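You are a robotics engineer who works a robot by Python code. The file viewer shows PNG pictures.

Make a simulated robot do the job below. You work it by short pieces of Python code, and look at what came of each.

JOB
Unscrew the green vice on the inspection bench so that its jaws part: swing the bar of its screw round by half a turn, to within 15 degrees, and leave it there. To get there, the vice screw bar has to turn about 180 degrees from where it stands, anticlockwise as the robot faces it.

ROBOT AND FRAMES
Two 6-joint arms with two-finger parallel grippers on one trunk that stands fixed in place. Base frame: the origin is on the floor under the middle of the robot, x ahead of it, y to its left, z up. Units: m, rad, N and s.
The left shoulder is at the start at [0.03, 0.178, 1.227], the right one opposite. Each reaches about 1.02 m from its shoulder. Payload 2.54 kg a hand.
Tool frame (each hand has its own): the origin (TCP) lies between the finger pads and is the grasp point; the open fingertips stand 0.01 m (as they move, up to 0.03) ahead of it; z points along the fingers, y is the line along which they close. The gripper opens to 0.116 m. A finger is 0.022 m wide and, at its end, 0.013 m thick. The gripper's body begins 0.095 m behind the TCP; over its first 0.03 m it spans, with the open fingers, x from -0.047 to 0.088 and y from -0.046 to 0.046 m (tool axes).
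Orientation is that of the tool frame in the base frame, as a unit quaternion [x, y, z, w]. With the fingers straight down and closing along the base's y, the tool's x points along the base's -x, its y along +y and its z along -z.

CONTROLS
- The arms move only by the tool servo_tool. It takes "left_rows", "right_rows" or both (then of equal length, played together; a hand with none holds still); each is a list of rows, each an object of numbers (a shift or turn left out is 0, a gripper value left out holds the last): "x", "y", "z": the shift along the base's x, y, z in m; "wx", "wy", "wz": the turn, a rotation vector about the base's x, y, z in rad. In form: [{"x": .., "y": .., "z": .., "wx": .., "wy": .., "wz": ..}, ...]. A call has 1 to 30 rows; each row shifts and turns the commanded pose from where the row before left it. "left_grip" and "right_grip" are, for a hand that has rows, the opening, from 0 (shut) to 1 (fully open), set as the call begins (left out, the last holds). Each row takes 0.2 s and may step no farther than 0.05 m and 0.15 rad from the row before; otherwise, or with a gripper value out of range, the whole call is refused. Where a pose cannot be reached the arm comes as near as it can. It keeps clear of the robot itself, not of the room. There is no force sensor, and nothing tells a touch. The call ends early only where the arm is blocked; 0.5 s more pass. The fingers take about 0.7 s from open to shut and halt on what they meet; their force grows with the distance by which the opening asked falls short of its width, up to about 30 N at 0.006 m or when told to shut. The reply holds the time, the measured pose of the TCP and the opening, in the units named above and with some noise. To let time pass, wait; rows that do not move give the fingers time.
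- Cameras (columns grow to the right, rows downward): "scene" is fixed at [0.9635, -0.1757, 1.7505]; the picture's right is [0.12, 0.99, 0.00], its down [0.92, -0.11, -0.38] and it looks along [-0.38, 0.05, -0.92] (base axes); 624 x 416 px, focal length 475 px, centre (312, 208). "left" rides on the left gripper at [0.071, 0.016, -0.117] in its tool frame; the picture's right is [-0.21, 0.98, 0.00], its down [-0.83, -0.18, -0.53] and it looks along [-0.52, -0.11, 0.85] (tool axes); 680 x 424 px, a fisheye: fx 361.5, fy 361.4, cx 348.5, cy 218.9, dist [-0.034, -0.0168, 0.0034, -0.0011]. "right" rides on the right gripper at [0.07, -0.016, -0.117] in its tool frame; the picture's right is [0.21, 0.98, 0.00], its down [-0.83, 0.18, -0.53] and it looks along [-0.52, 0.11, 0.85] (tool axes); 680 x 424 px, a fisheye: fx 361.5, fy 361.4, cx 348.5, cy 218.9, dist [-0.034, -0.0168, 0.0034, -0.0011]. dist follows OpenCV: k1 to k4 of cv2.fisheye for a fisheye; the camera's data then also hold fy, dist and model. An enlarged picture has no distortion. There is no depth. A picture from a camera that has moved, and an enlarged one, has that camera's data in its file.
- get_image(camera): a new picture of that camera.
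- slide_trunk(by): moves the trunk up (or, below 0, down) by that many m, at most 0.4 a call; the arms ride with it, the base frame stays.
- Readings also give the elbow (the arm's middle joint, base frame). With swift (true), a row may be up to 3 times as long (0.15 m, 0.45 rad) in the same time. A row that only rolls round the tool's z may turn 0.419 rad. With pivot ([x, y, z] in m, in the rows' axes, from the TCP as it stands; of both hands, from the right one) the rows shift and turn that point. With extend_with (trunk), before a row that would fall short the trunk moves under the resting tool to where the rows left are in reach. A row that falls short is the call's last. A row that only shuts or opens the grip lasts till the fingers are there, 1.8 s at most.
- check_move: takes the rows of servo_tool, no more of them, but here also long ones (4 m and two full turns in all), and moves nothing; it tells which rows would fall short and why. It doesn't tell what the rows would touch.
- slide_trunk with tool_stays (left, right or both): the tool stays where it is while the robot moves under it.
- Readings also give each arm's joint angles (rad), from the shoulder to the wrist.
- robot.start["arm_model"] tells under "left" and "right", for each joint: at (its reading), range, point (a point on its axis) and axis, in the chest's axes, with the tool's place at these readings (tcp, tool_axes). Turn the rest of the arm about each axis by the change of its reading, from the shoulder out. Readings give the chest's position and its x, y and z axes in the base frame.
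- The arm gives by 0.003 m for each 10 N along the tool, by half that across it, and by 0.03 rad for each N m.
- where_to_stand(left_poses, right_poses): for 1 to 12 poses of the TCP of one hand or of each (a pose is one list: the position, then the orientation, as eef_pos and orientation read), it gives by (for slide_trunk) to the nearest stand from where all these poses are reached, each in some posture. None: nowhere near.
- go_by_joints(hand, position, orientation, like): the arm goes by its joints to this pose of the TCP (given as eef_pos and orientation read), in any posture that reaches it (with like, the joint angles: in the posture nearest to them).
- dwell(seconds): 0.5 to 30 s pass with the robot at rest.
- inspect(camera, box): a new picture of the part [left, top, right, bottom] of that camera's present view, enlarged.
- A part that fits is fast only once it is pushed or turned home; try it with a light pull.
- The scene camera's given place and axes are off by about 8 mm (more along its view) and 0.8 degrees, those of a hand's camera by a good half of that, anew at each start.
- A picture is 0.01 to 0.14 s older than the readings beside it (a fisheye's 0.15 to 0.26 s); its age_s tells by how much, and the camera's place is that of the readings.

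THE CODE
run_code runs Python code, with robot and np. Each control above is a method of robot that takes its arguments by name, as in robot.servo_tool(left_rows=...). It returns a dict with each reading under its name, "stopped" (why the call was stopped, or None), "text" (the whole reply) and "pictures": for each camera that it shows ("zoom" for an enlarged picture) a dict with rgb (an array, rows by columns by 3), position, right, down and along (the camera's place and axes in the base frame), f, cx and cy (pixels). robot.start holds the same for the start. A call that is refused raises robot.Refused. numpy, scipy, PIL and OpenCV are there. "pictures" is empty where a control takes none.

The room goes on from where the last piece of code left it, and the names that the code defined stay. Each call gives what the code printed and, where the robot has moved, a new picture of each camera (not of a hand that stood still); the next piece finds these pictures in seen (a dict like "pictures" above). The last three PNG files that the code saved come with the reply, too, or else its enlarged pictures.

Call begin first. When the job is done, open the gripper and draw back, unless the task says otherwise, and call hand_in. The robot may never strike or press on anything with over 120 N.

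Request:
begin()

```text
The code runs in /workdir/runs/start0.
t: 0.0
left_eef_pos: [0.5844, 0.0445, 1.1198]
left_orientation: [0.0, 1.0, -0.001, -0.001]
left_opening: 0.1161
left_joint angles: [-0.234, 0.545, 0.0, 2.089, 0.0, 1.569, 0.234]
left_elbow: [0.2098, 0.1353, 1.5273]
right_eef_pos: [0.4327, -0.2621, 1.1777]
right_orientation: [-0.001, 1.0, 0.0, -0.001]
right_opening: 0.116
right_joint angles: [0.204, 0.058, 0.0, 2.065, 0.0, 1.569, -0.204]
right_elbow: [0.0482, -0.1846, 1.5781]
trunk travel left (down, up): [-0.275, 0.265]
chest position: [0.0038, 0.0001, 1.2261]
chest axes: [[1.0, -0.0002, -0.0027], [0.0002, 1.0, 0.0006], [0.0027, -0.0006, 1.0]]
at 0 s; pictures: scene, right, left
```

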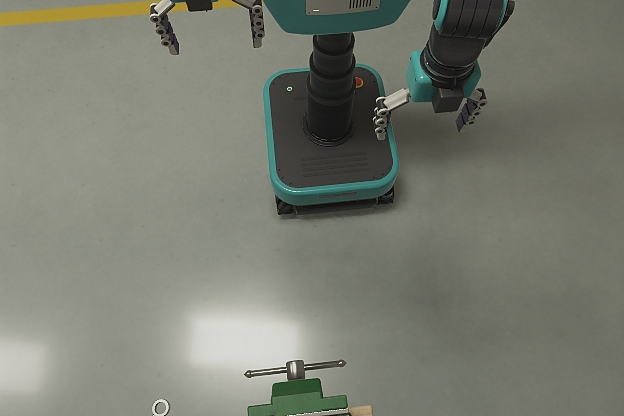

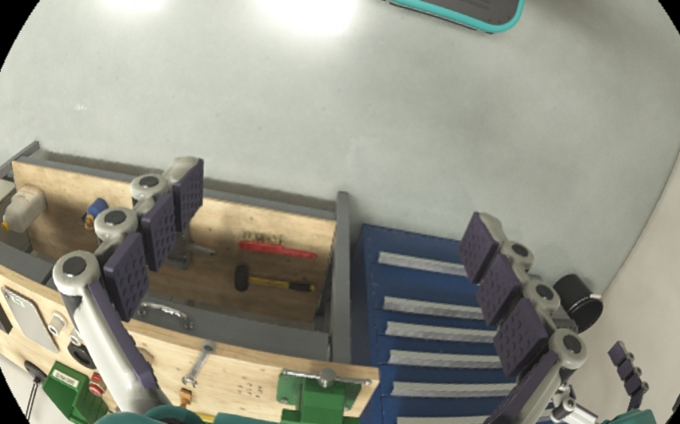

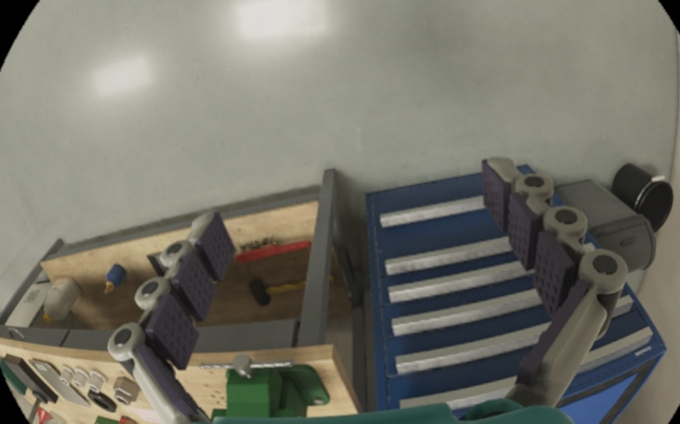

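```python
import numpy as np, cv2
from PIL import Image
print(robot.start.keys())
print(robot.start["arm_model"])
for k,p in robot.start["pictures"].items():
    print(k,{a:b for a,b in p.items() if a!='rgb'})
r1=robot.inspect(camera="scene",box=[220,326,380,416])
r2=robot.inspect(camera="right",box=[250,330,400,424])
r3=robot.inspect(camera="left",box=[190,330,340,424])
for r in (r1,r2,r3):
    print({a:b for a,b in r["pictures"]["zoom"].items() if a!='rgb'}, r["pictures"]["zoom"]["rgb"].shape)
```

```text
dict_keys(['stopped', 'text', 't', 'left_eef_pos', 'left_orientation', 'left_opening', 'left_joint angles', 'left_elbow', 'right_eef_pos', 'right_orientation', 'right_opening', 'right_joint angles', 'right_elbow', 'trunk travel left (down, up)', 'chest position', 'chest axes', 'pictures', 'arm_model'])
{'left': {'at': [-0.2344, 0.54489, 0.0, 2.08968, -0.00052, 1.56905, 0.23422], 'range': [[-2.25147, 2.25147], [-0.90757, 1.46608], [0.0, 0.0], [0.48869, 2.9147], [-2.86234, 2.86234], [-2.00713, 2.00713], [-3.00197, 3.00197]], 'point': [[0.0272, 0.1787, -0.1625], [0.0267, 0.1788, 0.0013], [0.08, 0.1661, 0.0922], [0.2042, 0.1364, 0.3042], [0.4803, 0.0705, 0.1431], [0.5775, 0.0473, 0.1433], [0.5778, 0.0472, 0.0783]], 'axis': [[-0.0027, 0.0006, 1.0], [0.0, 0.0, 0.0], [0.0, 0.0, 0.0], [0.0, 0.0, 0.0], [-0.9727, 0.2323, -0.0027], [0.2323, 0.9726, 0.0005], [-0.0044, 0.0005, 1.0]], 'slides': [False, False, False, False, False, False, False], 'tcp': [0.5786, 0.0471, -0.1017], 'tool_axes': [[-1.0, 0.0002, -0.0044], [0.0002, 1.0, -0.0005], [0.0044, -0.0005, -1.0]]}, 'right': {'at': [0.20455, 0.05742, 0.0, 2.06403, 0.00017, 1.56905, -0.20438], 'range': [[-2.25147, 2.25147], [-0.90757, 1.46608], [0.0, 0.0], [0.48869, 2.9147], [-2.86234, 2.86234], [-2.00713, 2.00713], [-3.00197, 3.00197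]], 'point': [[0.0272, -0.1775, -0.1623], [0.0267, -0.1774, 0.0015], [0.0324, -0.1786, 0.1074], [0.0456, -0.1814, 0.3546], [0.3276, -0.2398, 0.2008], [0.4255, -0.2602, 0.2011], [0.4258, -0.2602, 0.1361]], 'axis': [[0.0027, -0.0006, -1.0], [0.0, 0.0, 0.0], [0.0, 0.0, 0.0], [0.0, 0.0, 0.0], [0.9792, -0.2031, 0.0027], [0.2031, 0.9792, 0.0002], [0.0044, -0.0007, -1.0]], 'slides': [False, False, False, False, False, False, False], 'tcp': [0.4265, -0.2603, -0.0439], 'tool_axes': [[-1.0, 0.0002, -0.0044], [0.0002, 1.0, -0.0007], [0.0044, -0.0007, -1.0]]}}
scene {'position': array([ 0.9635, -0.1757,  1.7505]), 'right': array([0.1206, 0.9927, 0.    ]), 'down': array([ 0.9171, -0.1115, -0.3827]), 'along': array([-0.3799,  0.0462, -0.9239]), 'f': 475.3, 'cx': 312.0, 'cy': 208.0, 'age_s': 0.076}
right {'position': array([ 0.363 , -0.2758,  1.2963]), 'right': array([-2.155e-01,  9.765e-01, -6.000e-04]), 'down': array([0.8255, 0.1825, 0.534 ]), 'along': array([ 0.5216,  0.1147, -0.8455]), 'f': 361.5, 'cx': 348.5, 'cy': 218.9, 'fy': 361.4, 'dist': array([-0.034 , -0.0168,  0.0034, -0.0011]), 'model': 'fisheye', 'age_s': 0.171}
left {'position': array([0.5156, 0.0622, 1.2385]), 'right': array([ 2.153e-01,  9.765e-01, -2.000e-04]), 'down': array([ 0.8259, -0.1819,  0.5337]), 'along': array([ 0.5211, -0.1151, -0.8457]), 'f': 361.5, 'cx': 348.5, 'cy': 218.9, 'fy': 361.4, 'dist': array([-0.034 , -0.0168,  0.0034, -0.0011]), 'model': 'fisheye', 'age_s': 0.191}
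{'position': array([ 0.9635, -0.1757,  1.7505]), 'right': array([0.1206, 0.9927, 0.    ]), 'down': array([ 0.9171, -0.1115, -0.3827]), 'along': array([-0.3799,  0.0462, -0.9239]), 'f': 1853.7, 'cx': 358.8, 'cy': -395.2, 'age_s': 0.076} (416, 624, 3)
{'position': array([ 0.363 , -0.2758,  1.2963]), 'right': array([-2.155e-01,  9.765e-01, -6.000e-04]), 'down': array([0.8255, 0.1825, 0.534 ]), 'along': array([ 0.5216,  0.1147, -0.8455]), 'f': 1397.6, 'cx': 450.1, 'cy': -352.3, 'age_s': 0.171} (680, 680, 3)
{'position': array([0.5156, 0.0622, 1.2385]), 'right': array([ 2.153e-01,  9.765e-01, -2.000e-04]), 'down': array([ 0.8259, -0.1819,  0.5337]), 'along': array([ 0.5211, -0.1151, -0.8457]), 'f': 1290.9, 'cx': 711.6, 'cy': -326.3, 'age_s': 0.191} (680, 680, 3)
at 0 s; pictures: 002_zoom.png, 003_zoom.png, 004_zoom.png
```

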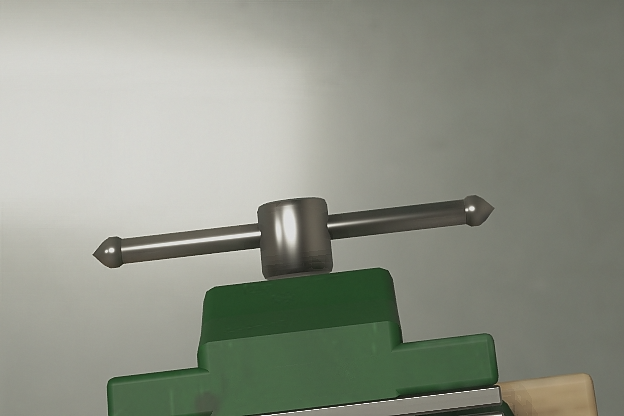

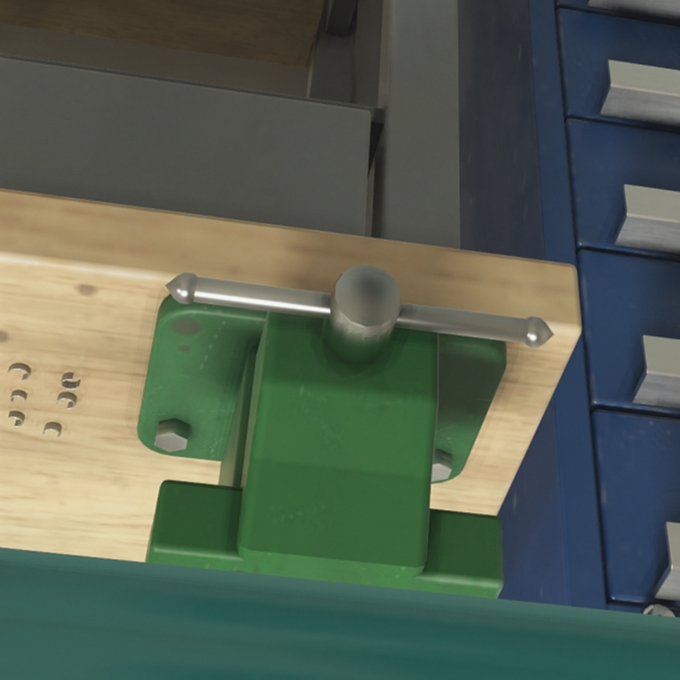

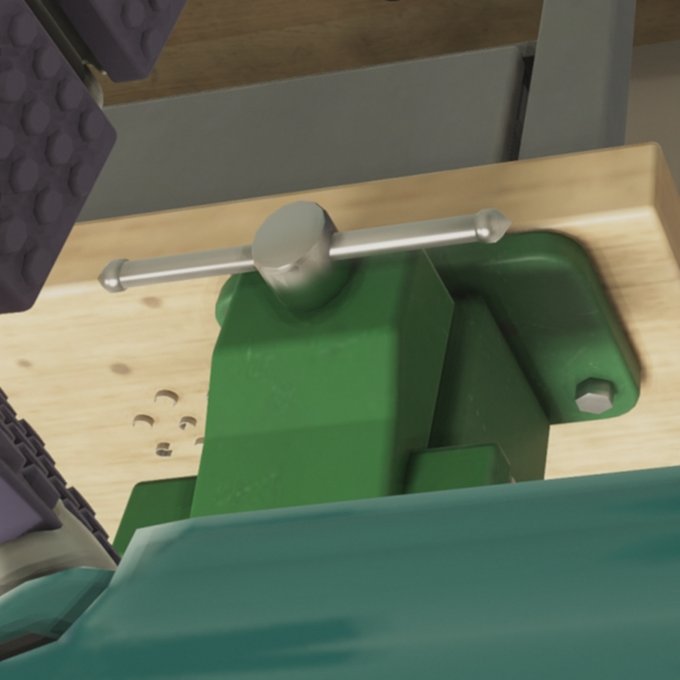

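```python
def ray(p,u,v):
    if p.get('model')=='fisheye':
        K=np.array([[p['f'],0,p['cx']],[0,p['fy'],p['cy']],[0,0,1]])
        xy=cv2.fisheye.undistortPoints(np.array([[[u,v]]],float),K,np.array(p['dist'],float))[0,0]
    else:
        xy=[(u-p['cx'])/p['f'],(v-p['cy'])/p['f']]
    d=p['along']+xy[0]*p['right']+xy[1]*p['down']
    return np.array(p['position']),d/np.linalg.norm(d)
def tri(rs):
    A=np.zeros((3,3));b=np.zeros(3)
    for o,d in rs:
        M=np.eye(3)-np.outer(d,d);A+=M;b+=M@o
    X=np.linalg.solve(A,b)
    return X,[round(float(np.linalg.norm(np.cross(X-o,d))),4) for o,d in rs]
def proj(p,X):
    d=np.array(X)-p['position']; c=np.array([d@p['right'],d@p['down'],d@p['along']])
    if p.get('model')=='fisheye':
        K=np.array([[p['f'],0,p['cx']],[0,p['fy'],p['cy']],[0,0,1]])
        return cv2.fisheye.distortPoints(np.array([[c[:2]/c[2]]]),K,np.array(p['dist'],float))[0,0]
    return np.array([p['cx']+p['f']*c[0]/c[2],p['cy']+p['f']*c[1]/c[2]])
S,Rr,L=[r["pictures"]["zoom"] for r in (r1,r2,r3)]
for n,a,b,c in [('tipR',(93,254),(166,287),(98,278)),('tipL',(495,208),(553,334),(511,224)),('ballR',(111,252),(184,289),(114,276)),('ballL',(476,210),(536,332),(491,226)),('hubface',(292,201),(367,295),(289,234))]:
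    print(n,tri([ray(S,*a),ray(Rr,*b),ray(L,*c)]), tri([ray(Rr,*b),ray(L,*c)]))
```

```text
tipR (array([ 0.91055629, -0.27379441,  0.9455299 ]), [0.0068, 0.0026, 0.0082]) (array([ 0.92584073, -0.27588355,  0.93630635]), [0.001, 0.001])
tipL (array([ 0.91103934, -0.10755132,  0.9451513 ]), [0.0056, 0.002, 0.007]) (array([ 0.92466642, -0.1055997 ,  0.93702593]), [0.0003, 0.0003])
ballR (array([ 0.91041125, -0.26651761,  0.94565985]), [0.0065, 0.0024, 0.0078]) (array([ 0.92481517, -0.26823156,  0.93698112]), [0.0009, 0.0009])
ballL (array([ 0.91091233, -0.11528057,  0.94513018]), [0.0058, 0.0019, 0.0071]) (array([ 0.92435169, -0.11338318,  0.93713097]), [0.0001, 0.0001])
hubface (array([ 0.89926536, -0.1907052 ,  0.94549782]), [0.0063, 0.0026, 0.0079]) (array([ 0.91426035, -0.19086245,  0.93630523]), [0.0003, 0.0003])
at 0 s; pictures: none, as the robot has not moved
```

```python
from scipy.spatial.transform import Rotation as Rot
st=robot.start
def pose(r,h='right'):
    return np.array(r[h+'_eef_pos']),Rot.from_quat(r[h+'_orientation'])
def rows_to(p0,R0,p1,R1,ds=0.03,da=0.12,n=None):
    dp=np.array(p1)-p0; w=(R1*R0.inv()).as_rotvec()
    n=n or int(max(1,np.ceil(np.linalg.norm(dp)/ds),np.ceil(np.linalg.norm(w)/da)))
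    return [dict(x=float(dp[0]/n),y=float(dp[1]/n),z=float(dp[2]/n),wx=float(w[0]/n),wy=float(w[1]/n),wz=float(w[2]/n)) for _ in range(n)]
Rtop=Rot.from_matrix(np.array([[0,0,-1],[0,1,0],[1,0,0]]).T)
def arcpose(C,rad,th):
    # th: 0 = right (-y), 90 = top, 180 = left
    t=np.radians(th)
    return np.array(C)+rad*np.array([0,-np.cos(t),np.sin(t)]), Rot.from_rotvec([np.pi/2-t,0,0])*Rtop
C=np.array([0.90,-0.19,0.94])
ps=[]
for x in (0.78,0.90):
  for th in (0,45,90,135,180):
    p,R=arcpose([x,C[1],C[2]],0.06,th); ps.append(list(map(float,p))+list(map(float,R.as_quat())))
print(robot.where_to_stand(right_poses=ps)['text'])
p0,R0=pose(st)
p1,R1=arcpose([0.78,-0.19,0.94],0.06,90)
rows=rows_to(p0,R0,p1,R1); print(len(rows))
print(robot.check_move(right_rows=rows)['text'])
```

```text
by: -0.2
14
right hand would fall short: row 11, 12, 13, 14 (row 11: joint 3 at its end (1 is at the shoulder); short by 0.018 m and 0.087 rad; the last pose is in reach with the trunk moved by -0.05 m; with extend_with the robot looks for a place from which the rows are in reach)
at 0 s; pictures: scene
```

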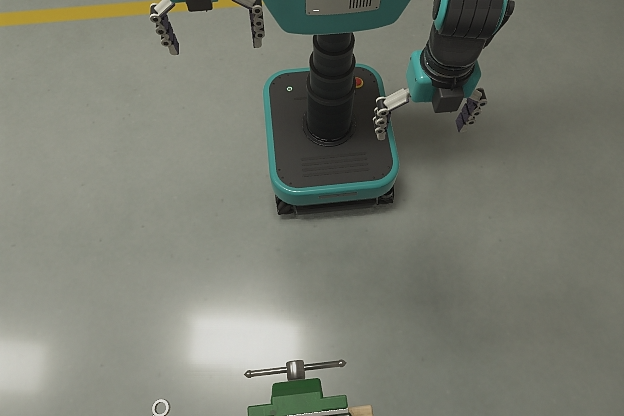

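```python
def toolR(pitch_down_deg,yaw_deg=0):
    return Rot.from_rotvec([0,0,np.radians(yaw_deg)])*Rot.from_rotvec([0,np.radians(pitch_down_deg),0])*Rtop
pr,Rr0=pose(st,'right'); pl,Rl0=pose(st,'left')
rr=rows_to(pr,Rr0,[0.72,-0.24,1.12],toolR(40,0),n=14)
rl=rows_to(pl,Rl0,[0.76,0.06,1.18],toolR(50,-30),n=14)
print(robot.check_move(right_rows=rr,left_rows=rl)['text'])
```

```text
every row is in reach
at 0 s; pictures: scene
```

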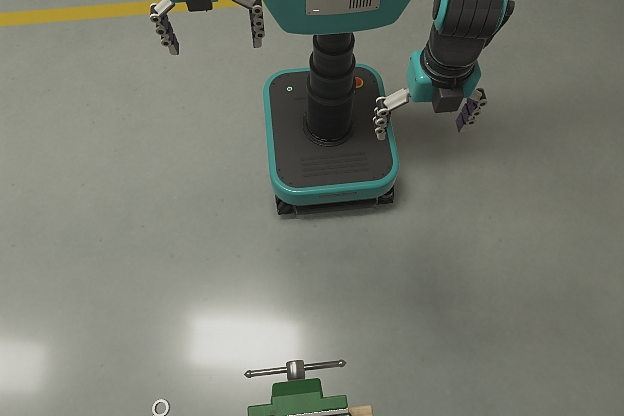

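```python
rr=rows_to(pr,Rr0,[0.72,-0.26,1.08],toolR(50,0),n=14)
rl=rows_to(pl,Rl0,[0.78,0.04,1.16],toolR(65,-35),n=14)
c=robot.check_move(right_rows=rr,left_rows=rl)['text'];print(c)
if 'every row' in c:
    st=robot.servo_tool(right_rows=rr,left_rows=rl); print(st['text'])
```

```text
every row is in reach
t: 4.3
left_eef_pos: [0.7792, 0.0419, 1.162]
left_orientation: [0.293, 0.931, -0.063, 0.207]
left_opening: 0.1161
left_joint angles: [-0.115, 0.784, 0.0, 1.848, 0.215, 1.185, -0.538]
left_elbow: [0.277, 0.1475, 1.4769]
right_eef_pos: [0.7191, -0.2589, 1.0829]
right_orientation: [0.001, 0.94, 0.002, 0.342]
right_opening: 0.116
right_joint angles: [0.152, 0.637, 0.0, 2.391, 0.131, 0.878, -0.197]
right_elbow: [0.237, -0.2089, 1.5118]
left joints allow a turn about the tool's z of: [2.443, -3.491]
right joints allow a turn about the tool's z of: [3.142, -2.793]
trunk travel left (down, up): [-0.275, 0.265]
chest position: [0.0038, -0.0011, 1.2258]
chest axes: [[1.0, 0.0, -0.0037], [0.0, 1.0, 0.0005], [0.0037, -0.0005, 1.0]]
at 4 s; pictures: scene, right, left
```

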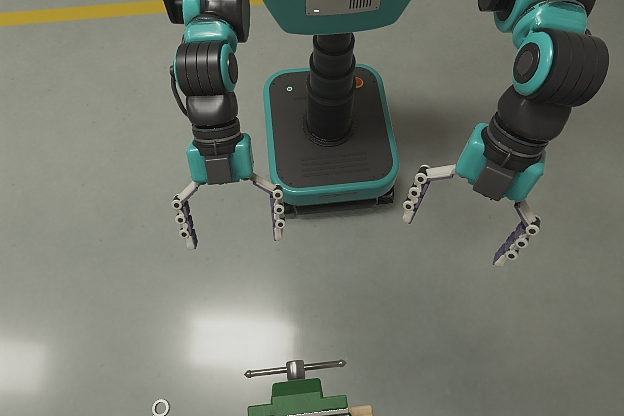

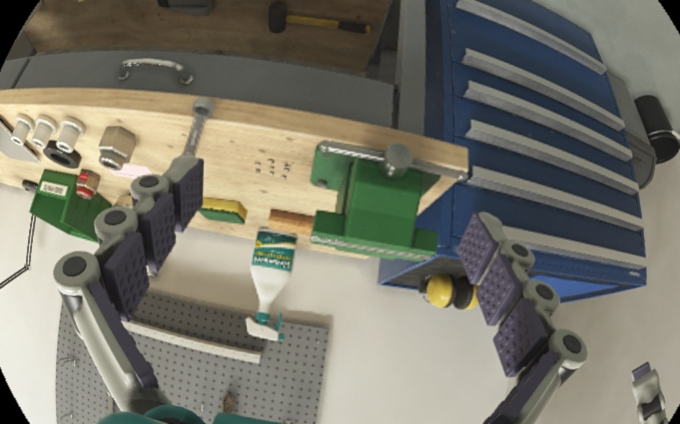

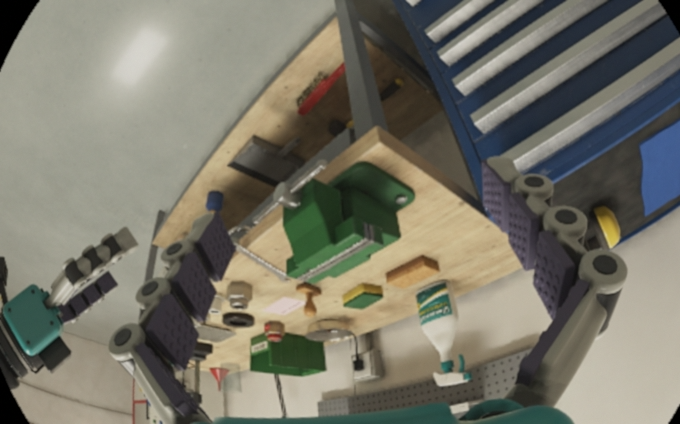

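```python
za=robot.inspect(camera="right",box=[305,120,475,290])["pictures"]["zoom"]
zb=robot.inspect(camera="left",box=[225,120,415,310])["pictures"]["zoom"]
zc=robot.inspect(camera="left",box=[320,195,400,275])["pictures"]["zoom"]
```

```text
at 4 s; pictures: 013_zoom.png, 014_zoom.png, 015_zoom.png
```

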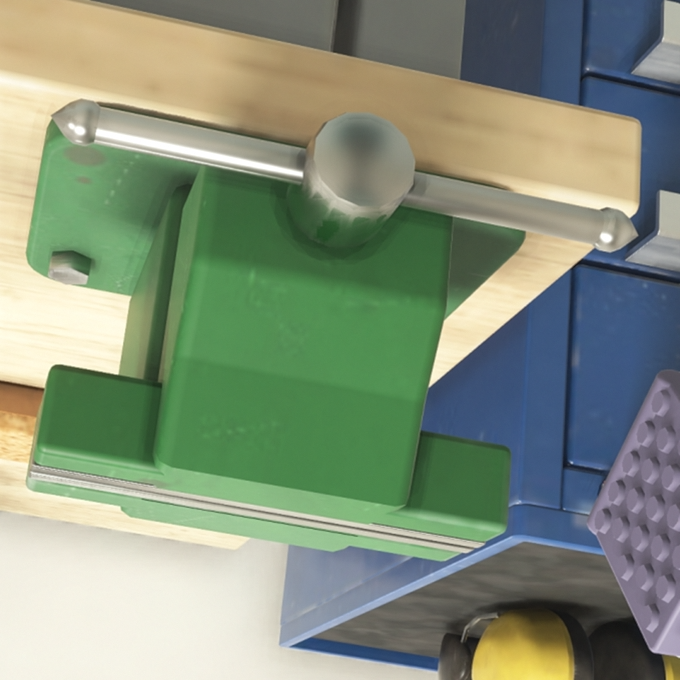

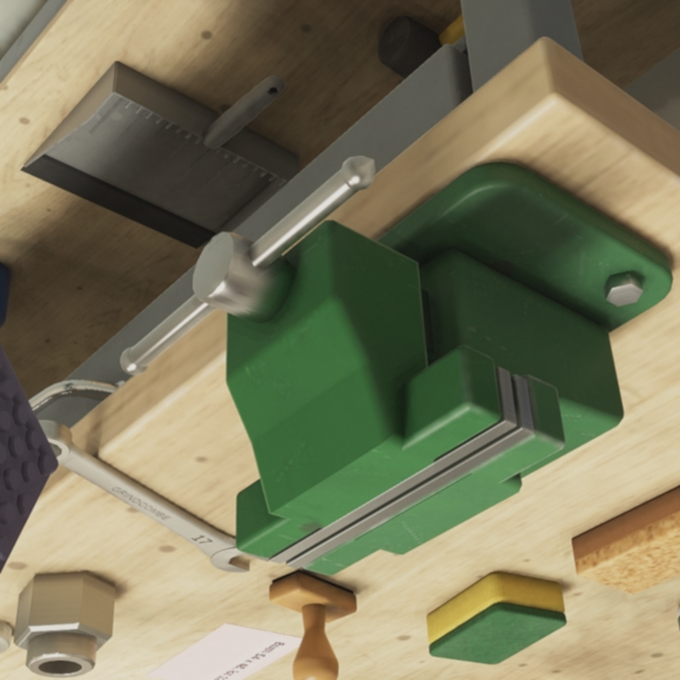

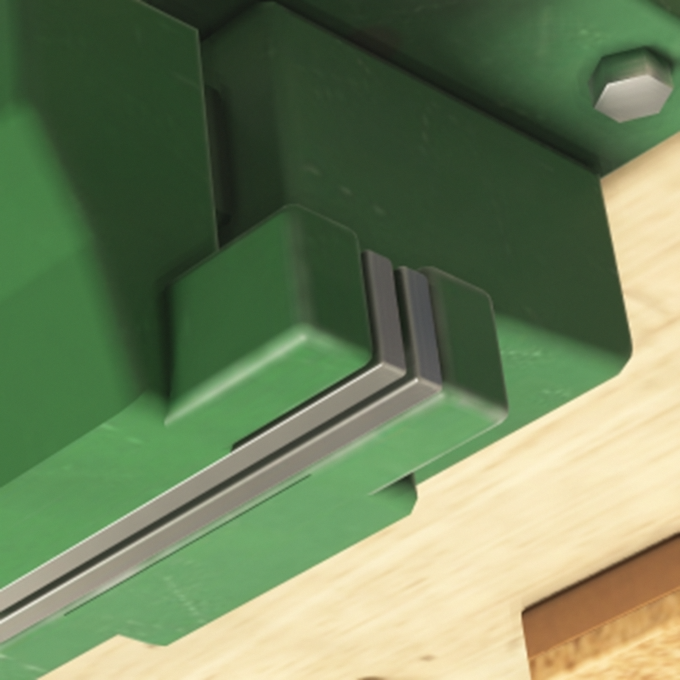

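```python
obs={'ballR':[(S,111,252),(Rr,184,289),(L,114,276),(za,80,122),(zb,132,360)],
'ballL':[(S,476,210),(Rr,536,332),(L,491,226),(za,612,230),(zb,358,172)],
'hub':[(S,292,201),(Rr,367,295),(L,289,234),(za,364,160),(zb,213,266)]}
for n,o in obs.items():
    print(n,'all',tri([ray(*a) for a in o]))
    print(n,'hands',tri([ray(*a) for a in o[1:]]))
    print(n,'near',tri([ray(*a) for a in o[3:]]))
print('front face corner +y,low',tri([ray(za,452,216),ray(zb,330,222)]))
print('bench corner top',tri([ray(za,637,208),ray(zb,555,93),ray(Rr,578,330),ray(L,655,208)]))
print('bench corner bottom',tri([ray(za,640,121),ray(zb,545,38),ray(Rr,576,265),ray(L,657,143)]))
```

```text
ballR all (array([ 0.91283878, -0.26702381,  0.94631457]), [0.008, 0.0016, 0.0075, 0.0034, 0.0038])
ballR hands (array([ 0.91993335, -0.2680675 ,  0.94225892]), [0.001, 0.0044, 0.0029, 0.0026])
ballR near (array([ 0.91843246, -0.26890707,  0.94530985]), [0.0008, 0.0008])
ballL all (array([ 0.91262523, -0.11562577,  0.9464975 ]), [0.0067, 0.0021, 0.007, 0.0025, 0.0031])
ballL hands (array([ 0.91758792, -0.11453188,  0.94379141]), [0.0023, 0.0043, 0.0021, 0.0034])
ballL near (array([ 0.91585638, -0.11601025,  0.94720548]), [0.0001, 0.0001])
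hub all (array([ 0.90179824, -0.19115202,  0.94658293]), [0.0079, 0.0024, 0.0076, 0.0031, 0.0042])
hub hands (array([ 0.9084549 , -0.19110898,  0.94275229]), [0.0021, 0.0045, 0.0024, 0.0034])
hub near (array([ 0.90682945, -0.19212281,  0.94644926]), [0.0, 0.0])
front face corner +y,low (array([ 0.93581331, -0.15456229,  0.93879835]), [0.0033, 0.0033])
bench corner top (array([ 0.98788563, -0.07169883,  0.89418974]), [0.0024, 0.0034, 0.0024, 0.0051])
bench corner bottom (array([ 0.98793687, -0.07152383,  0.86023035]), [0.0016, 0.0042, 0.0029, 0.0043])
at 4 s; pictures: none, as the robot has not moved
```

```python
TILT=20
def arcpose(C,rad,th,back=0.0,tilt=None):
    t=np.radians(th); a=np.radians(TILT if tilt is None else tilt)
    b=np.array([0,-np.cos(t),np.sin(t)]); z=np.array([np.cos(a),0,-np.sin(a)])
    x=-b+(b@z)*z; x/=np.linalg.norm(x); y=np.cross(z,x)
    return np.array(C)+rad*b-back*z, Rot.from_matrix(np.array([x,y,z]).T)
C=np.array([0.916,-0.1915,0.945])
ps=[]
for back in (0.12,0.0):
  for th in (-5,45,90,135,190):
    p,R=arcpose(C,0.057,th,back); ps.append(list(map(float,p))+list(map(float,R.as_quat())))
print(robot.where_to_stand(right_poses=ps)['text'])
def ikq(p,R,dz):
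    w=p-0.245*R.as_matrix()[:,2]; h=np.hypot(w[0]-0.03,w[1]+0.178)-0.1; v=w[2]-(1.227+dz); d=np.hypot(h,v)
    a=np.arccos((0.353**2+d*d-0.326**2)/(2*0.353*d)); u=np.arctan2(v,h)+a
    e=0.353*np.array([np.cos(u),np.sin(u)]); f=np.array([h,v])-e
    return round(np.pi/2-u,2), round(np.pi/2-np.arctan2(f[1],f[0]),2)
for dz in (0,-0.08,-0.15):
    print(dz,[ikq(np.array(q[:3]),Rot.from_quat(q[3:]),dz) for q in ps])
```

```text
by: -0.1
0 [(np.float64(1.16), np.float64(2.75)), (np.float64(1.04), np.float64(2.7)), (np.float64(1.0), np.float64(2.68)), (np.float64(1.04), np.float64(2.7)), (np.float64(1.17), np.float64(2.77)), (np.float64(1.44), np.float64(2.44)), (np.float64(1.32), np.float64(2.42)), (np.float64(1.28), np.float64(2.41)), (np.float64(1.32), np.float64(2.42)), (np.float64(1.45), np.float64(2.45))]
-0.08 [(np.float64(0.96), np.float64(2.63)), (np.float64(0.85), np.float64(2.55)), (np.float64(0.8), np.float64(2.52)), (np.float64(0.84), np.float64(2.56)), (np.float64(0.97), np.float64(2.65)), (np.float64(1.25), np.float64(2.38)), (np.float64(1.14), np.float64(2.33)), (np.float64(1.1), np.float64(2.31)), (np.float64(1.14), np.float64(2.33)), (np.float64(1.25), np.float64(2.39))]
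-0.15 [(np.float64(0.79), np.float64(2.5)), (np.float64(0.69), np.float64(2.4)), (np.float64(0.65), np.float64(2.36)), (np.float64(0.68), np.float64(2.4)), (np.float64(0.8), np.float64(2.51)), (np.float64(1.1), np.float64(2.29)), (np.float64(1.01), np.float64(2.22)), (np.float64(0.97), np.float64(2.19)), (np.float64(1.0), np.float64(2.22)), (np.float64(1.1), np.float64(2.3))]
at 4 s; pictures: scene
```

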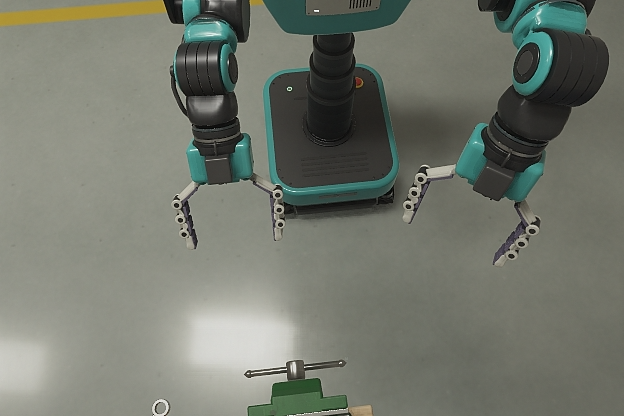

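```python
st=robot.slide_trunk(by=-0.1,tool_stays='both'); print(st['text'])
def go(p1,R1,h='right',grip=None,ds=0.025,da=0.11,n=None,check=True):
    global st
    p0,R0=pose(st,h)
    rows=rows_to(p0,R0,p1,R1,ds,da,n)
    if check:
        c=robot.check_move(**{h+'_rows':rows})['text']
        if 'every row' not in c: print(c); return None
    kw={h+'_rows':rows}
    if grip is not None: kw[h+'_grip']=grip
    st=robot.servo_tool(**kw)
    p,R=pose(st,h)
    print(h,'at',p,'err',np.round(p-p1,4),np.round((R*R1.inv()).as_rotvec(),3),'open',st[h+'_opening'],'stopped',st['stopped'],st[h+'_joint angles'])
    return st
go(*arcpose(C,0.057,90,0.10),grip=0.13);
```

```text
t: 6.5
left_eef_pos: [0.7792, 0.0415, 1.1621]
left_orientation: [0.293, 0.931, -0.063, 0.207]
left_opening: 0.1161
left_joint angles: [-0.117, 0.735, 0.0, 1.574, 0.215, 1.185, -0.538]
left_elbow: [0.2668, 0.1498, 1.3881]
right_eef_pos: [0.7186, -0.2588, 1.0813]
right_orientation: [0.001, 0.94, 0.002, 0.342]
right_opening: 0.116
right_joint angles: [0.154, 0.454, 0.0, 2.126, 0.131, 0.878, -0.199]
right_elbow: [0.184, -0.2026, 1.4442]
trunk travel left (down, up): [-0.175, 0.365]
chest position: [0.0042, 0.0008, 1.1262]
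chest axes: [[1.0, 0.0, -0.0037], [0.0, 1.0, 0.0005], [0.0037, -0.0005, 1.0]]
right at [ 0.8225 -0.192   1.0377] err [ 0.0005 -0.0005  0.0015] [-0.    -0.001 -0.003] open 0.0144 stopped None [0.023, 0.785, 0.0, 2.454, 0.052, 0.346, -0.058]
at 8 s; pictures: scene, right
```

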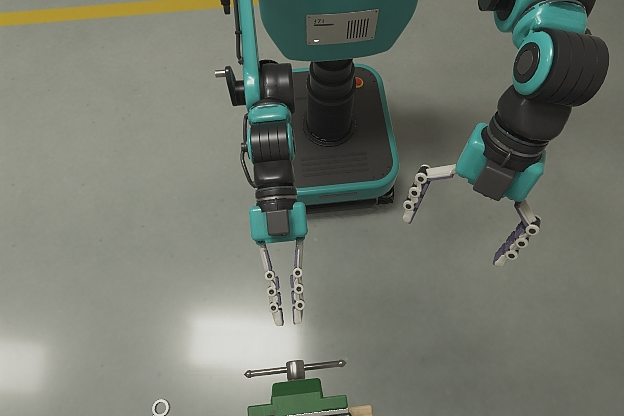

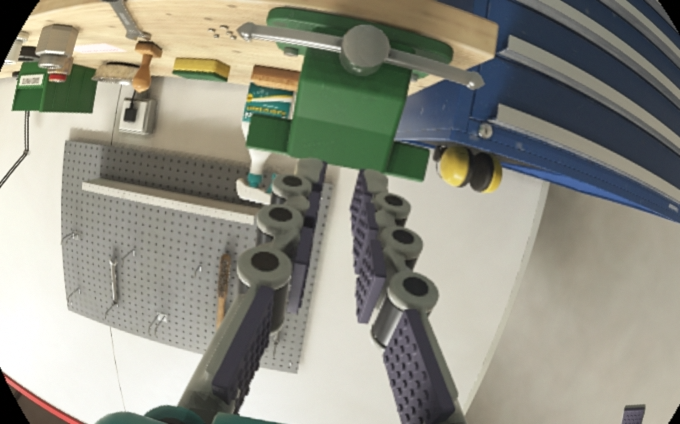

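```python
def arc(C,rad,th0,th1,back=0.0,step=6.0,grip=None,C1=None,do=True):
    global st
    n=int(np.ceil(abs(th1-th0)/step)); p0,R0=pose(st); rows=[]
    for i in range(1,n+1):
        Ci=np.array(C) if C1 is None else np.array(C)+(np.array(C1)-C)*i/n
        p1,R1=arcpose(Ci,rad,th0+(th1-th0)*i/n,back)
        rows+=rows_to(p0,R0,p1,R1,n=1); p0,R0=p1,R1
    c=robot.check_move(right_rows=rows)['text']
    if 'every row' not in c or not do: print(c); return
    kw=dict(right_rows=rows)
    if grip is not None: kw['right_grip']=grip
    st=robot.servo_tool(**kw); p,R=pose(st)
    print('th',th1,'at',p,'err',np.round(p-p1,4),np.round((R*R1.inv()).as_rotvec(),3),'open',st['right_opening'],'stopped',st['stopped'],st['right_joint angles'])
def zoomat(cam,pts,m=20):
    p=robot.get_image(camera=cam)['pictures'][cam]
    uv=np.array([proj(p,X) for X in pts]); H,W=p['rgb'].shape[:2]
    box=[int(max(0,uv[:,0].min()-m)),int(max(0,uv[:,1].min()-m)),int(min(W,uv[:,0].max()+m)),int(min(H,uv[:,1].max()+m))]
    return robot.inspect(camera=cam,box=box)['pictures']['zoom']
ends=[C+[0,0.085,0],C-[0,0.085,0]]
v90=zoomat('right',ends); s90=st
arc(C,0.057,90,180,0.10)
v180=zoomat('right',ends); s180=st
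arc(C,0.057,180,90,0.10)
arc(C,0.057,90,0,0.10)
v0=zoomat('right',ends); s0=st
for n,v in (('v90',v90),('v180',v180),('v0',v0)):
    Image.fromarray(v['rgb']).save(n+'.png'); print(n,v['rgb'].shape,v['f'],[np.round(proj(v,C+[0,d,0]),1) for d in (-0.076,0.076)])
```

```text
th 180 at [ 0.8219 -0.1357  0.9792] err [-0.0001 -0.0012 -0.    ] [-0.001 -0.003  0.004] open 0.0144 stopped None [-0.077, 0.923, 0.0, 2.571, -0.201, 0.353, -1.36]
th 90 at [ 0.8219 -0.1908  1.0359] err [-0.0001  0.0007 -0.0003] [ 0.003 -0.001  0.002] open 0.0144 stopped None [0.023, 0.792, 0.0, 2.459, 0.07, 0.344, -0.072]
th 0 at [ 0.8221 -0.2497  0.9797] err [ 0.0001 -0.0012  0.0005] [ 0.003 -0.003  0.002] open 0.0144 stopped None [0.126, 0.927, 0.0, 2.56, 0.344, 0.367, 1.206]
v90 (680, 680, 3) 677.7 [array([ 90.7, 294.1]), array([568.2, 414. ])]
v180 (680, 680, 3) 1083.3 [array([ 467.8, -417.8]), array([243.2, 582. ])]
v0 (680, 680, 3) 1059.2 [array([249.1, 586.3]), array([ 459.1, -368.5])]
at 19 s; pictures: scene, right, v90.png, v180.png, v0.png
```

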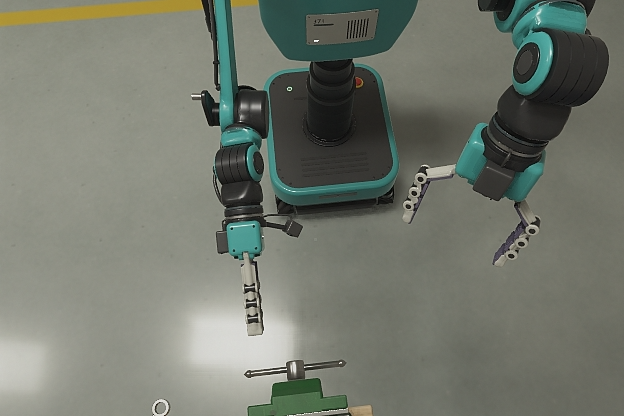

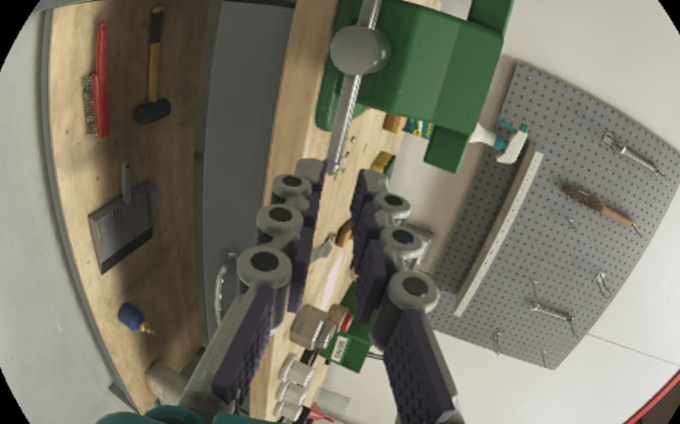

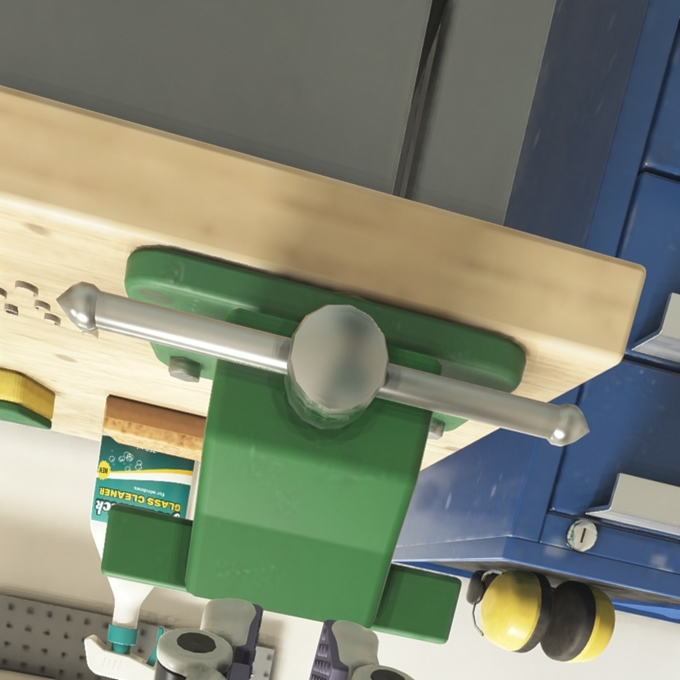

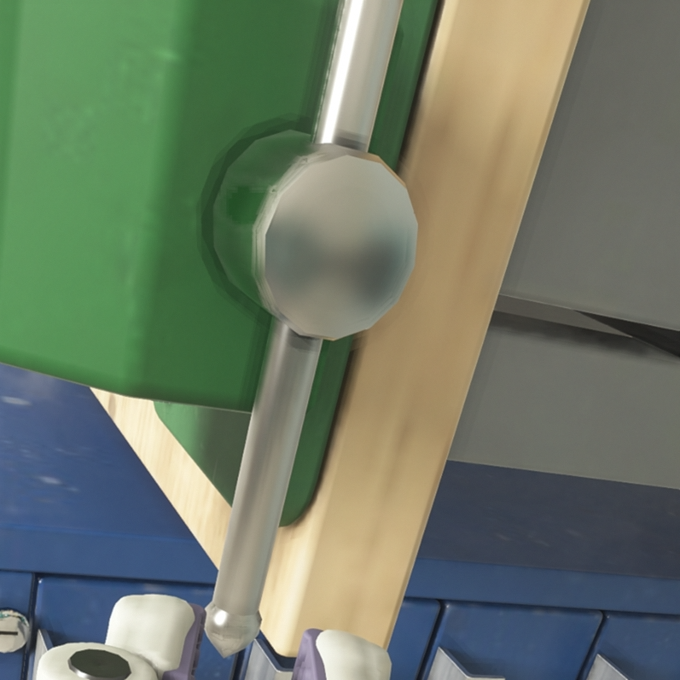

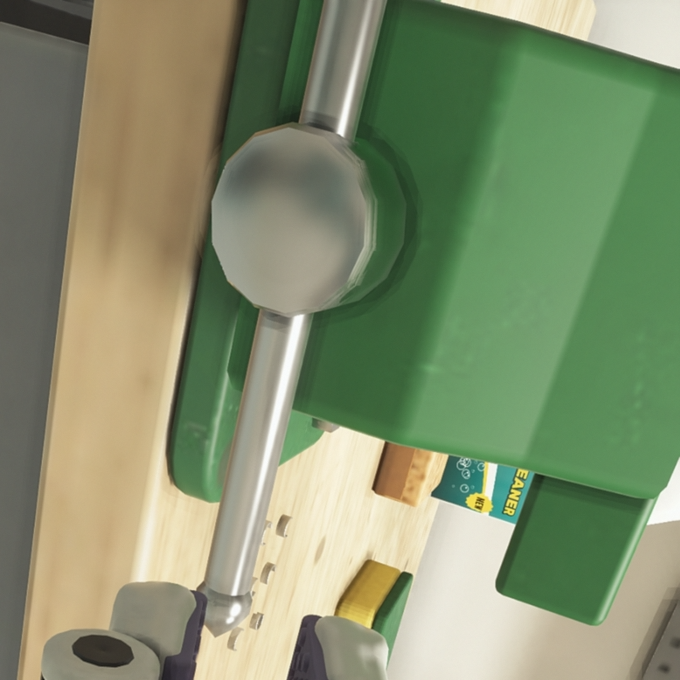

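```python
from scipy.optimize import least_squares
O=[('s',S,0,111,252),('s',S,1,476,210),('s',S,2,292,201),
('r',Rr,0,184,289),('r',Rr,1,536,332),('r',Rr,2,367,295),
('l',L,0,114,276),('l',L,1,491,226),('l',L,2,289,234),
('r',za,0,80,122),('r',za,1,612,230),('r',za,2,364,160),
('l',zb,0,132,360),('l',zb,1,358,172),('l',zb,2,213,266),
('r',v90,0,83,307),('r',v90,1,567,425),('r',v90,2,339,357),
('r',v180,1,233,624),('r',v180,2,340,245),('r',v0,0,224,606),('r',v0,2,289,219)]
def corr(p,e):
    M=np.array([p['right'],p['down'],p['along']]).T
    M2=M@Rot.from_rotvec(e[3:]).as_matrix()
    q=dict(p); q['position']=p['position']+M@e[:3]; q['right'],q['down'],q['along']=M2.T; return q
ci={'r':0,'l':1,'s':2}
sig=np.array([[.004]*3+[.007]*3,[.004]*3+[.007]*3,[.008,.008,.012]+[.012]*3])
def res(x):
    P=x[:9].reshape(3,3);E=x[9:].reshape(3,6);out=[]
    for c,p,i,u,v in O:
        q=corr(p,E[ci[c]]); d=np.linalg.norm(P[i]-q['position'])
        out+=list((proj(q,P[i])-[u,v])/p['f']*d/0.0007)
    return np.r_[out,(E/sig).ravel()]
x0=np.r_[C+[0,-.076,0],C+[0,.076,0],C+[-.01,0,0],np.zeros(18)]
sol=least_squares(res,x0); P=sol.x[:9].reshape(3,3);E=sol.x[9:].reshape(3,6)
print(np.round(P,4));print(np.round(E,4));print(np.round(sol.fun[:44],1))
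print('sd',np.round(np.sqrt(np.diag(np.linalg.inv(sol.jac.T@sol.jac)))[:9],4))
d=P[1]-P[0];print('mid',(P[0]+P[1])/2,'len',np.linalg.norm(d),'yaw',np.degrees(np.arctan2(-d[0],d[1])),'slope',np.degrees(np.arctan2(d[2],d[1])))
```

```text
[[ 0.91   -0.2654  0.9452]
 [ 0.9104 -0.1132  0.9451]
 [ 0.8992 -0.1893  0.9453]]
[[ 0.0027 -0.0042 -0.0026 -0.0029  0.0041  0.0037]
 [-0.     -0.0044 -0.0064 -0.0011 -0.0067  0.0027]
 [ 0.0027  0.0002 -0.0044 -0.0016  0.0023 -0.0088]]
[-0.1 -0.3  0.2 -0.7 -0.   1.   0.  -0.3 -0.4  0.3  0.2  0.8  0.4  0.4
 -0.3 -0.6 -0.7  0.2  0.6 -0.6 -0.2 -0.8  0.5 -0.7  0.   0.9  1.1 -0.5
 -0.4 -0.6 -0.7 -0.4  0.1  0.7  0.3  1.  -0.4 -0.6  0.4  0.3  0.4 -0.5
 -0.6  0.4]
sd [0.0016 0.0005 0.0007 0.0017 0.0005 0.0008 0.0016 0.0003 0.0007]
mid [ 0.91019996 -0.18932025  0.94515508] len 0.15218830816990275 yaw -0.1501970871257473 slope -0.04375153364057324
at 19 s; pictures: none, as the robot has not moved
```

```python
C=np.array([0.9102,-0.1893,0.9452])
z=robot.inspect(camera='scene',box=[205,270,355,410])['pictures']['zoom']
q=corr(z,E[2]); p,R=pose(st); im=z['rgb'].copy()
for k in (-0.02,-0.01,0,0.01,0.02,0.03):
    u,v=proj(q,p+R.apply([0,0,k])+R.apply([0,1,0])*0.012*np.sign(R.apply([0,1,0])[2])); cv2.circle(im,(int(u),int(v)),3,(255,0,0) if k==0 else (0,0,255),-1)
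for X in P:
    u,v=proj(q,X); cv2.circle(im,(int(u),int(v)),3,(255,0,0),-1)
Image.fromarray(im).save('a.png')
zl=robot.inspect(camera='left',box=[110,140,340,370])['pictures']['zoom']
Image.fromarray(zl['rgb']).save('b.png')
```

```text
at 19 s; pictures: a.png, b.png
```

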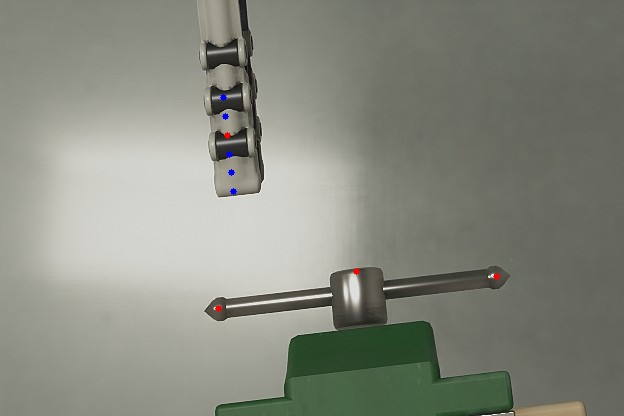

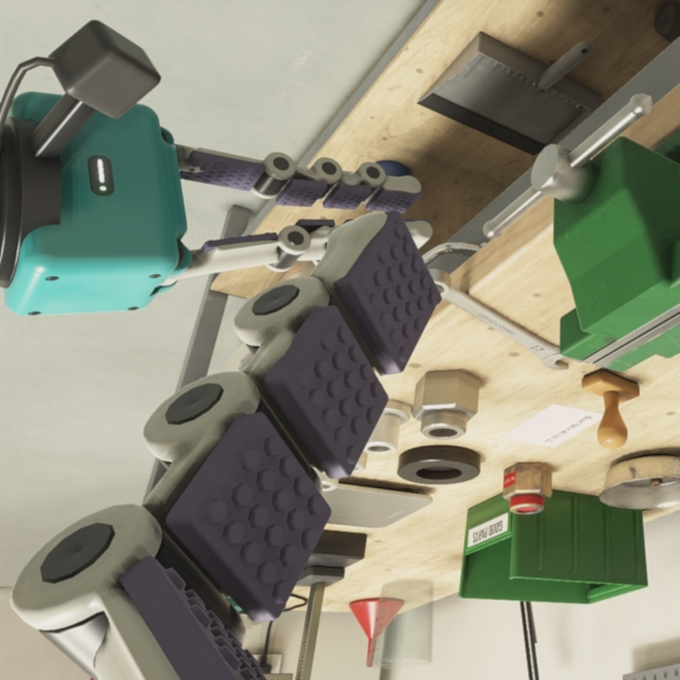

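```python
RAD=0.057
go(*arcpose(C,RAD,0,0.048),grip=0.30,ds=0.012);
z1=robot.inspect(camera='right',box=[250,60,440,250])['pictures']['zoom']
z2=robot.inspect(camera='scene',box=[205,296,365,416])['pictures']['zoom']
```

```text
right at [ 0.8642 -0.2441  0.9597] err [-0.0009  0.0022 -0.0019] [-0.004  0.001  0.003] open 0.0345 stopped None [0.11, 1.038, 0.0, 2.485, 0.295, 0.363, 1.251]
at 21 s; pictures: scene, right, 039_zoom.png, 040_zoom.png
```

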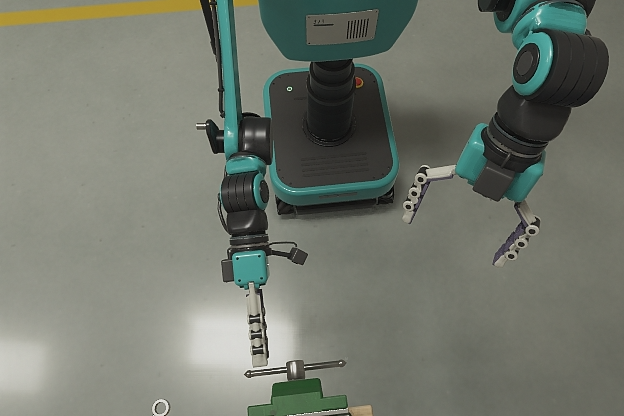

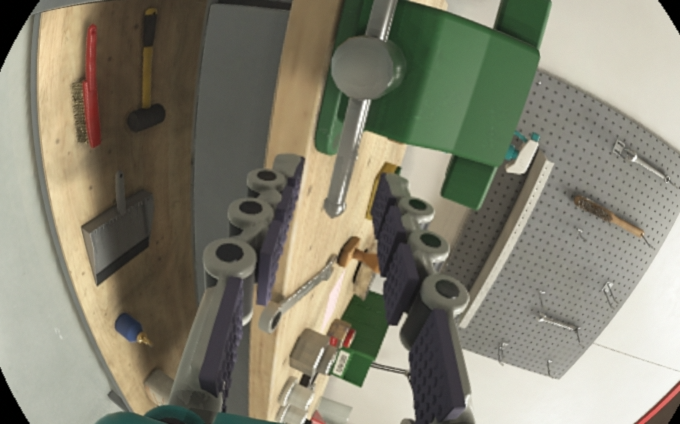

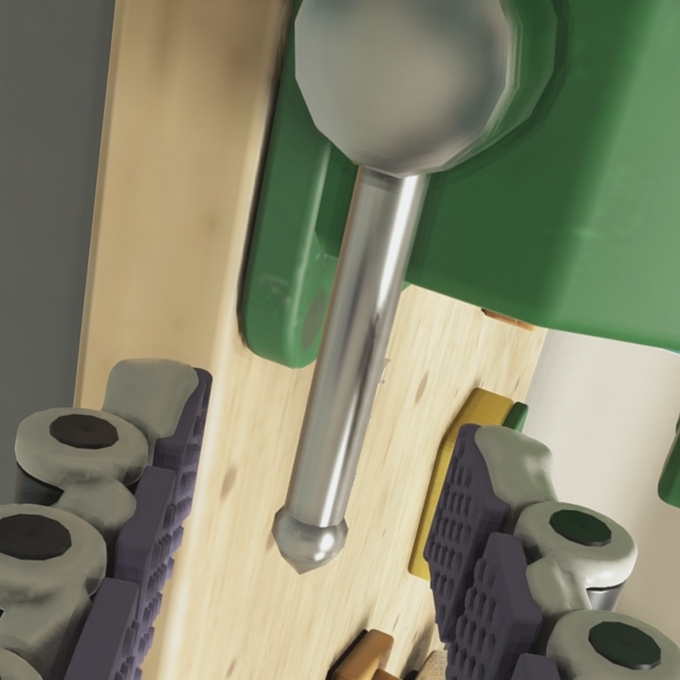

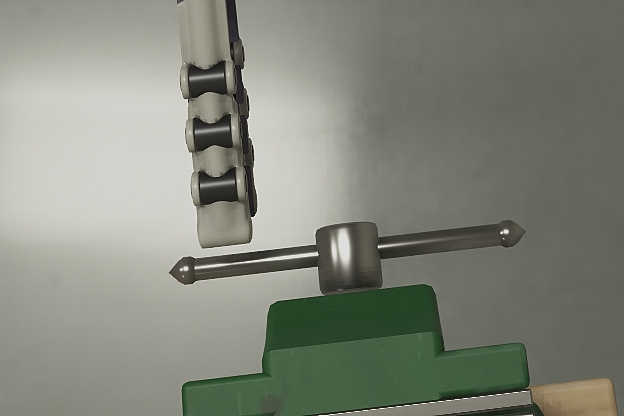

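```python
BACK=0.014
go(*arcpose(C,RAD,0,BACK),ds=0.008);
go(*arcpose(C,RAD,0,BACK),grip=0.115,n=4);
z1=robot.inspect(camera='right',box=[250,60,440,250])['pictures']['zoom']
z2=robot.inspect(camera='scene',box=[205,296,365,416])['pictures']['zoom']
z3=robot.inspect(camera='left',box=[190,140,340,290])['pictures']['zoom']
```

```text
right at [ 0.8961 -0.2465  0.9489] err [-0.0009 -0.0002 -0.0011] [-0.004  0.001  0.003] open 0.0345 stopped None [0.106, 1.119, 0.0, 2.409, 0.288, 0.363, 1.258]
right at [ 0.8993 -0.2465  0.952 ] err [ 0.0023 -0.0002  0.002 ] [ 0.004  0.004 -0.004] open 0.0137 stopped None [0.105, 1.117, 0.0, 2.403, 0.272, 0.363, 1.283]
at 23 s; pictures: scene, right, 046_zoom.png, 047_zoom.png, 048_zoom.png
```

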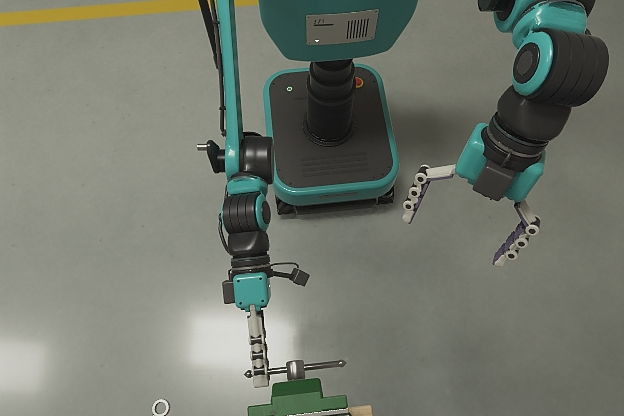

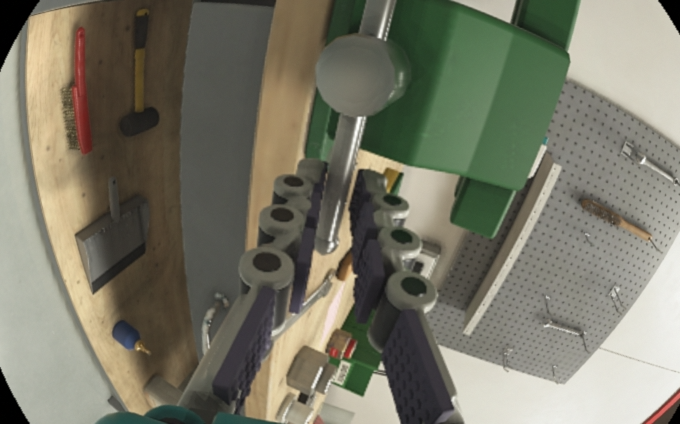

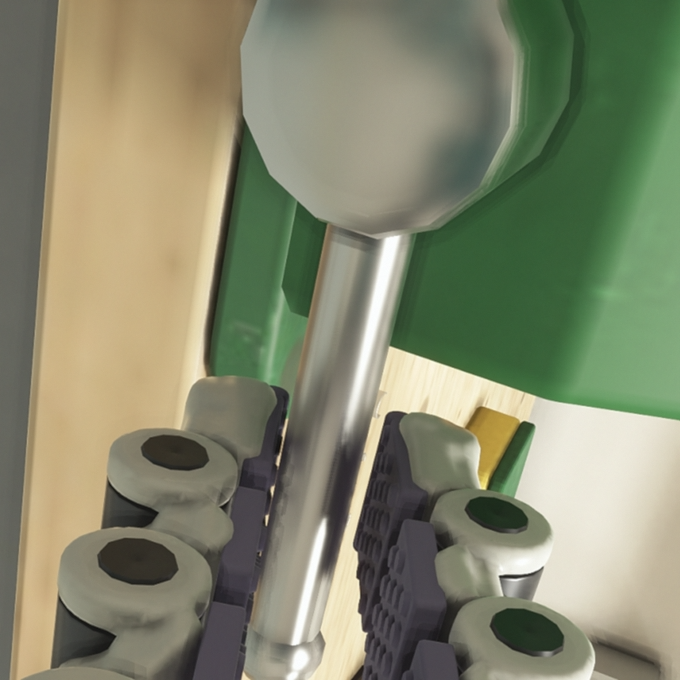

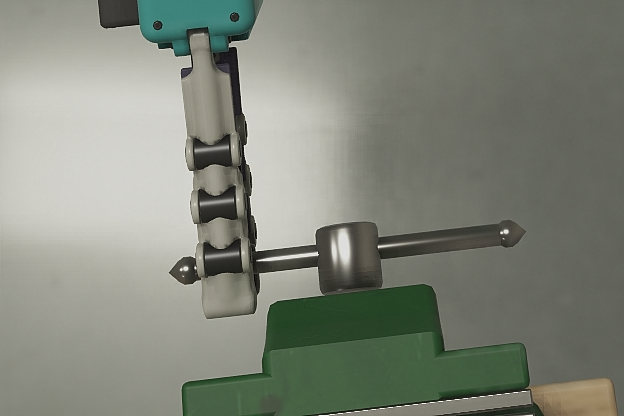

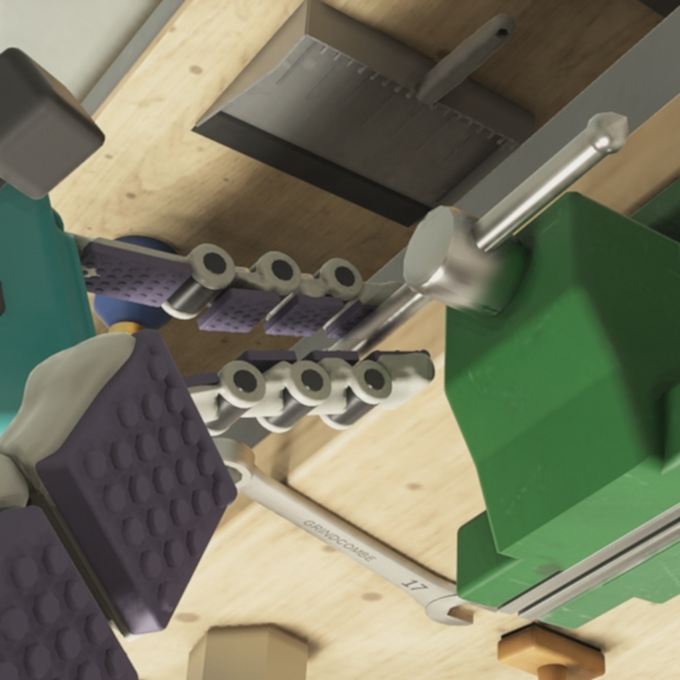

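```python
def swing(th0,th1,dx=0.0,step=3.0,corr3=(0,0,0)):
    global st,Cc
    n=int(np.ceil(abs(th1-th0)/step)); p0,R0=arcpose(Cc,RAD,th0,BACK); rows=[]
    for i in range(1,n+1):
        p1,R1=arcpose(Cc+np.array([dx,0,0])*i/n,RAD,th0+(th1-th0)*i/n,BACK)
        r=rows_to(p0,R0,p1,R1,n=1)[0]
        for k,c in zip('xyz',corr3): r[k]+=c/n
        rows.append(r); p0,R0=p1,R1
    c=robot.check_move(right_rows=rows)['text']
    if 'every row' not in c: print(c); return
    st=robot.servo_tool(right_rows=rows); p,R=pose(st); Cc=Cc+[dx,0,0]
    print('th',th1,'at',p,'err',np.round(p-p1,4),np.round((R*R1.inv()).as_rotvec(),3),'open',st['right_opening'],'stopped',st['stopped'],st['right_joint angles'])
def look():
    global z1,z2,z3
    z1=robot.inspect(camera='right',box=[250,60,440,250])['pictures']['zoom']
    z2=robot.inspect(camera='scene',box=[205,296,365,416])['pictures']['zoom']
    z3=robot.inspect(camera='left',box=[225,120,415,310])['pictures']['zoom']
Cc=C.copy()
swing(0,30,dx=-0.001,corr3=(-0.002,0,-0.001)); look()
```

```text
th 30 at [ 0.8951 -0.2395  0.9793] err [-0.0009 -0.0008  0.0008] [ 0.007  0.001 -0.006] open 0.0137 stopped None [0.093, 1.052, 0.0, 2.375, 0.239, 0.356, 0.826]
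at 26 s; pictures: scene, right, 052_zoom.png, 053_zoom.png, 054_zoom.png
```

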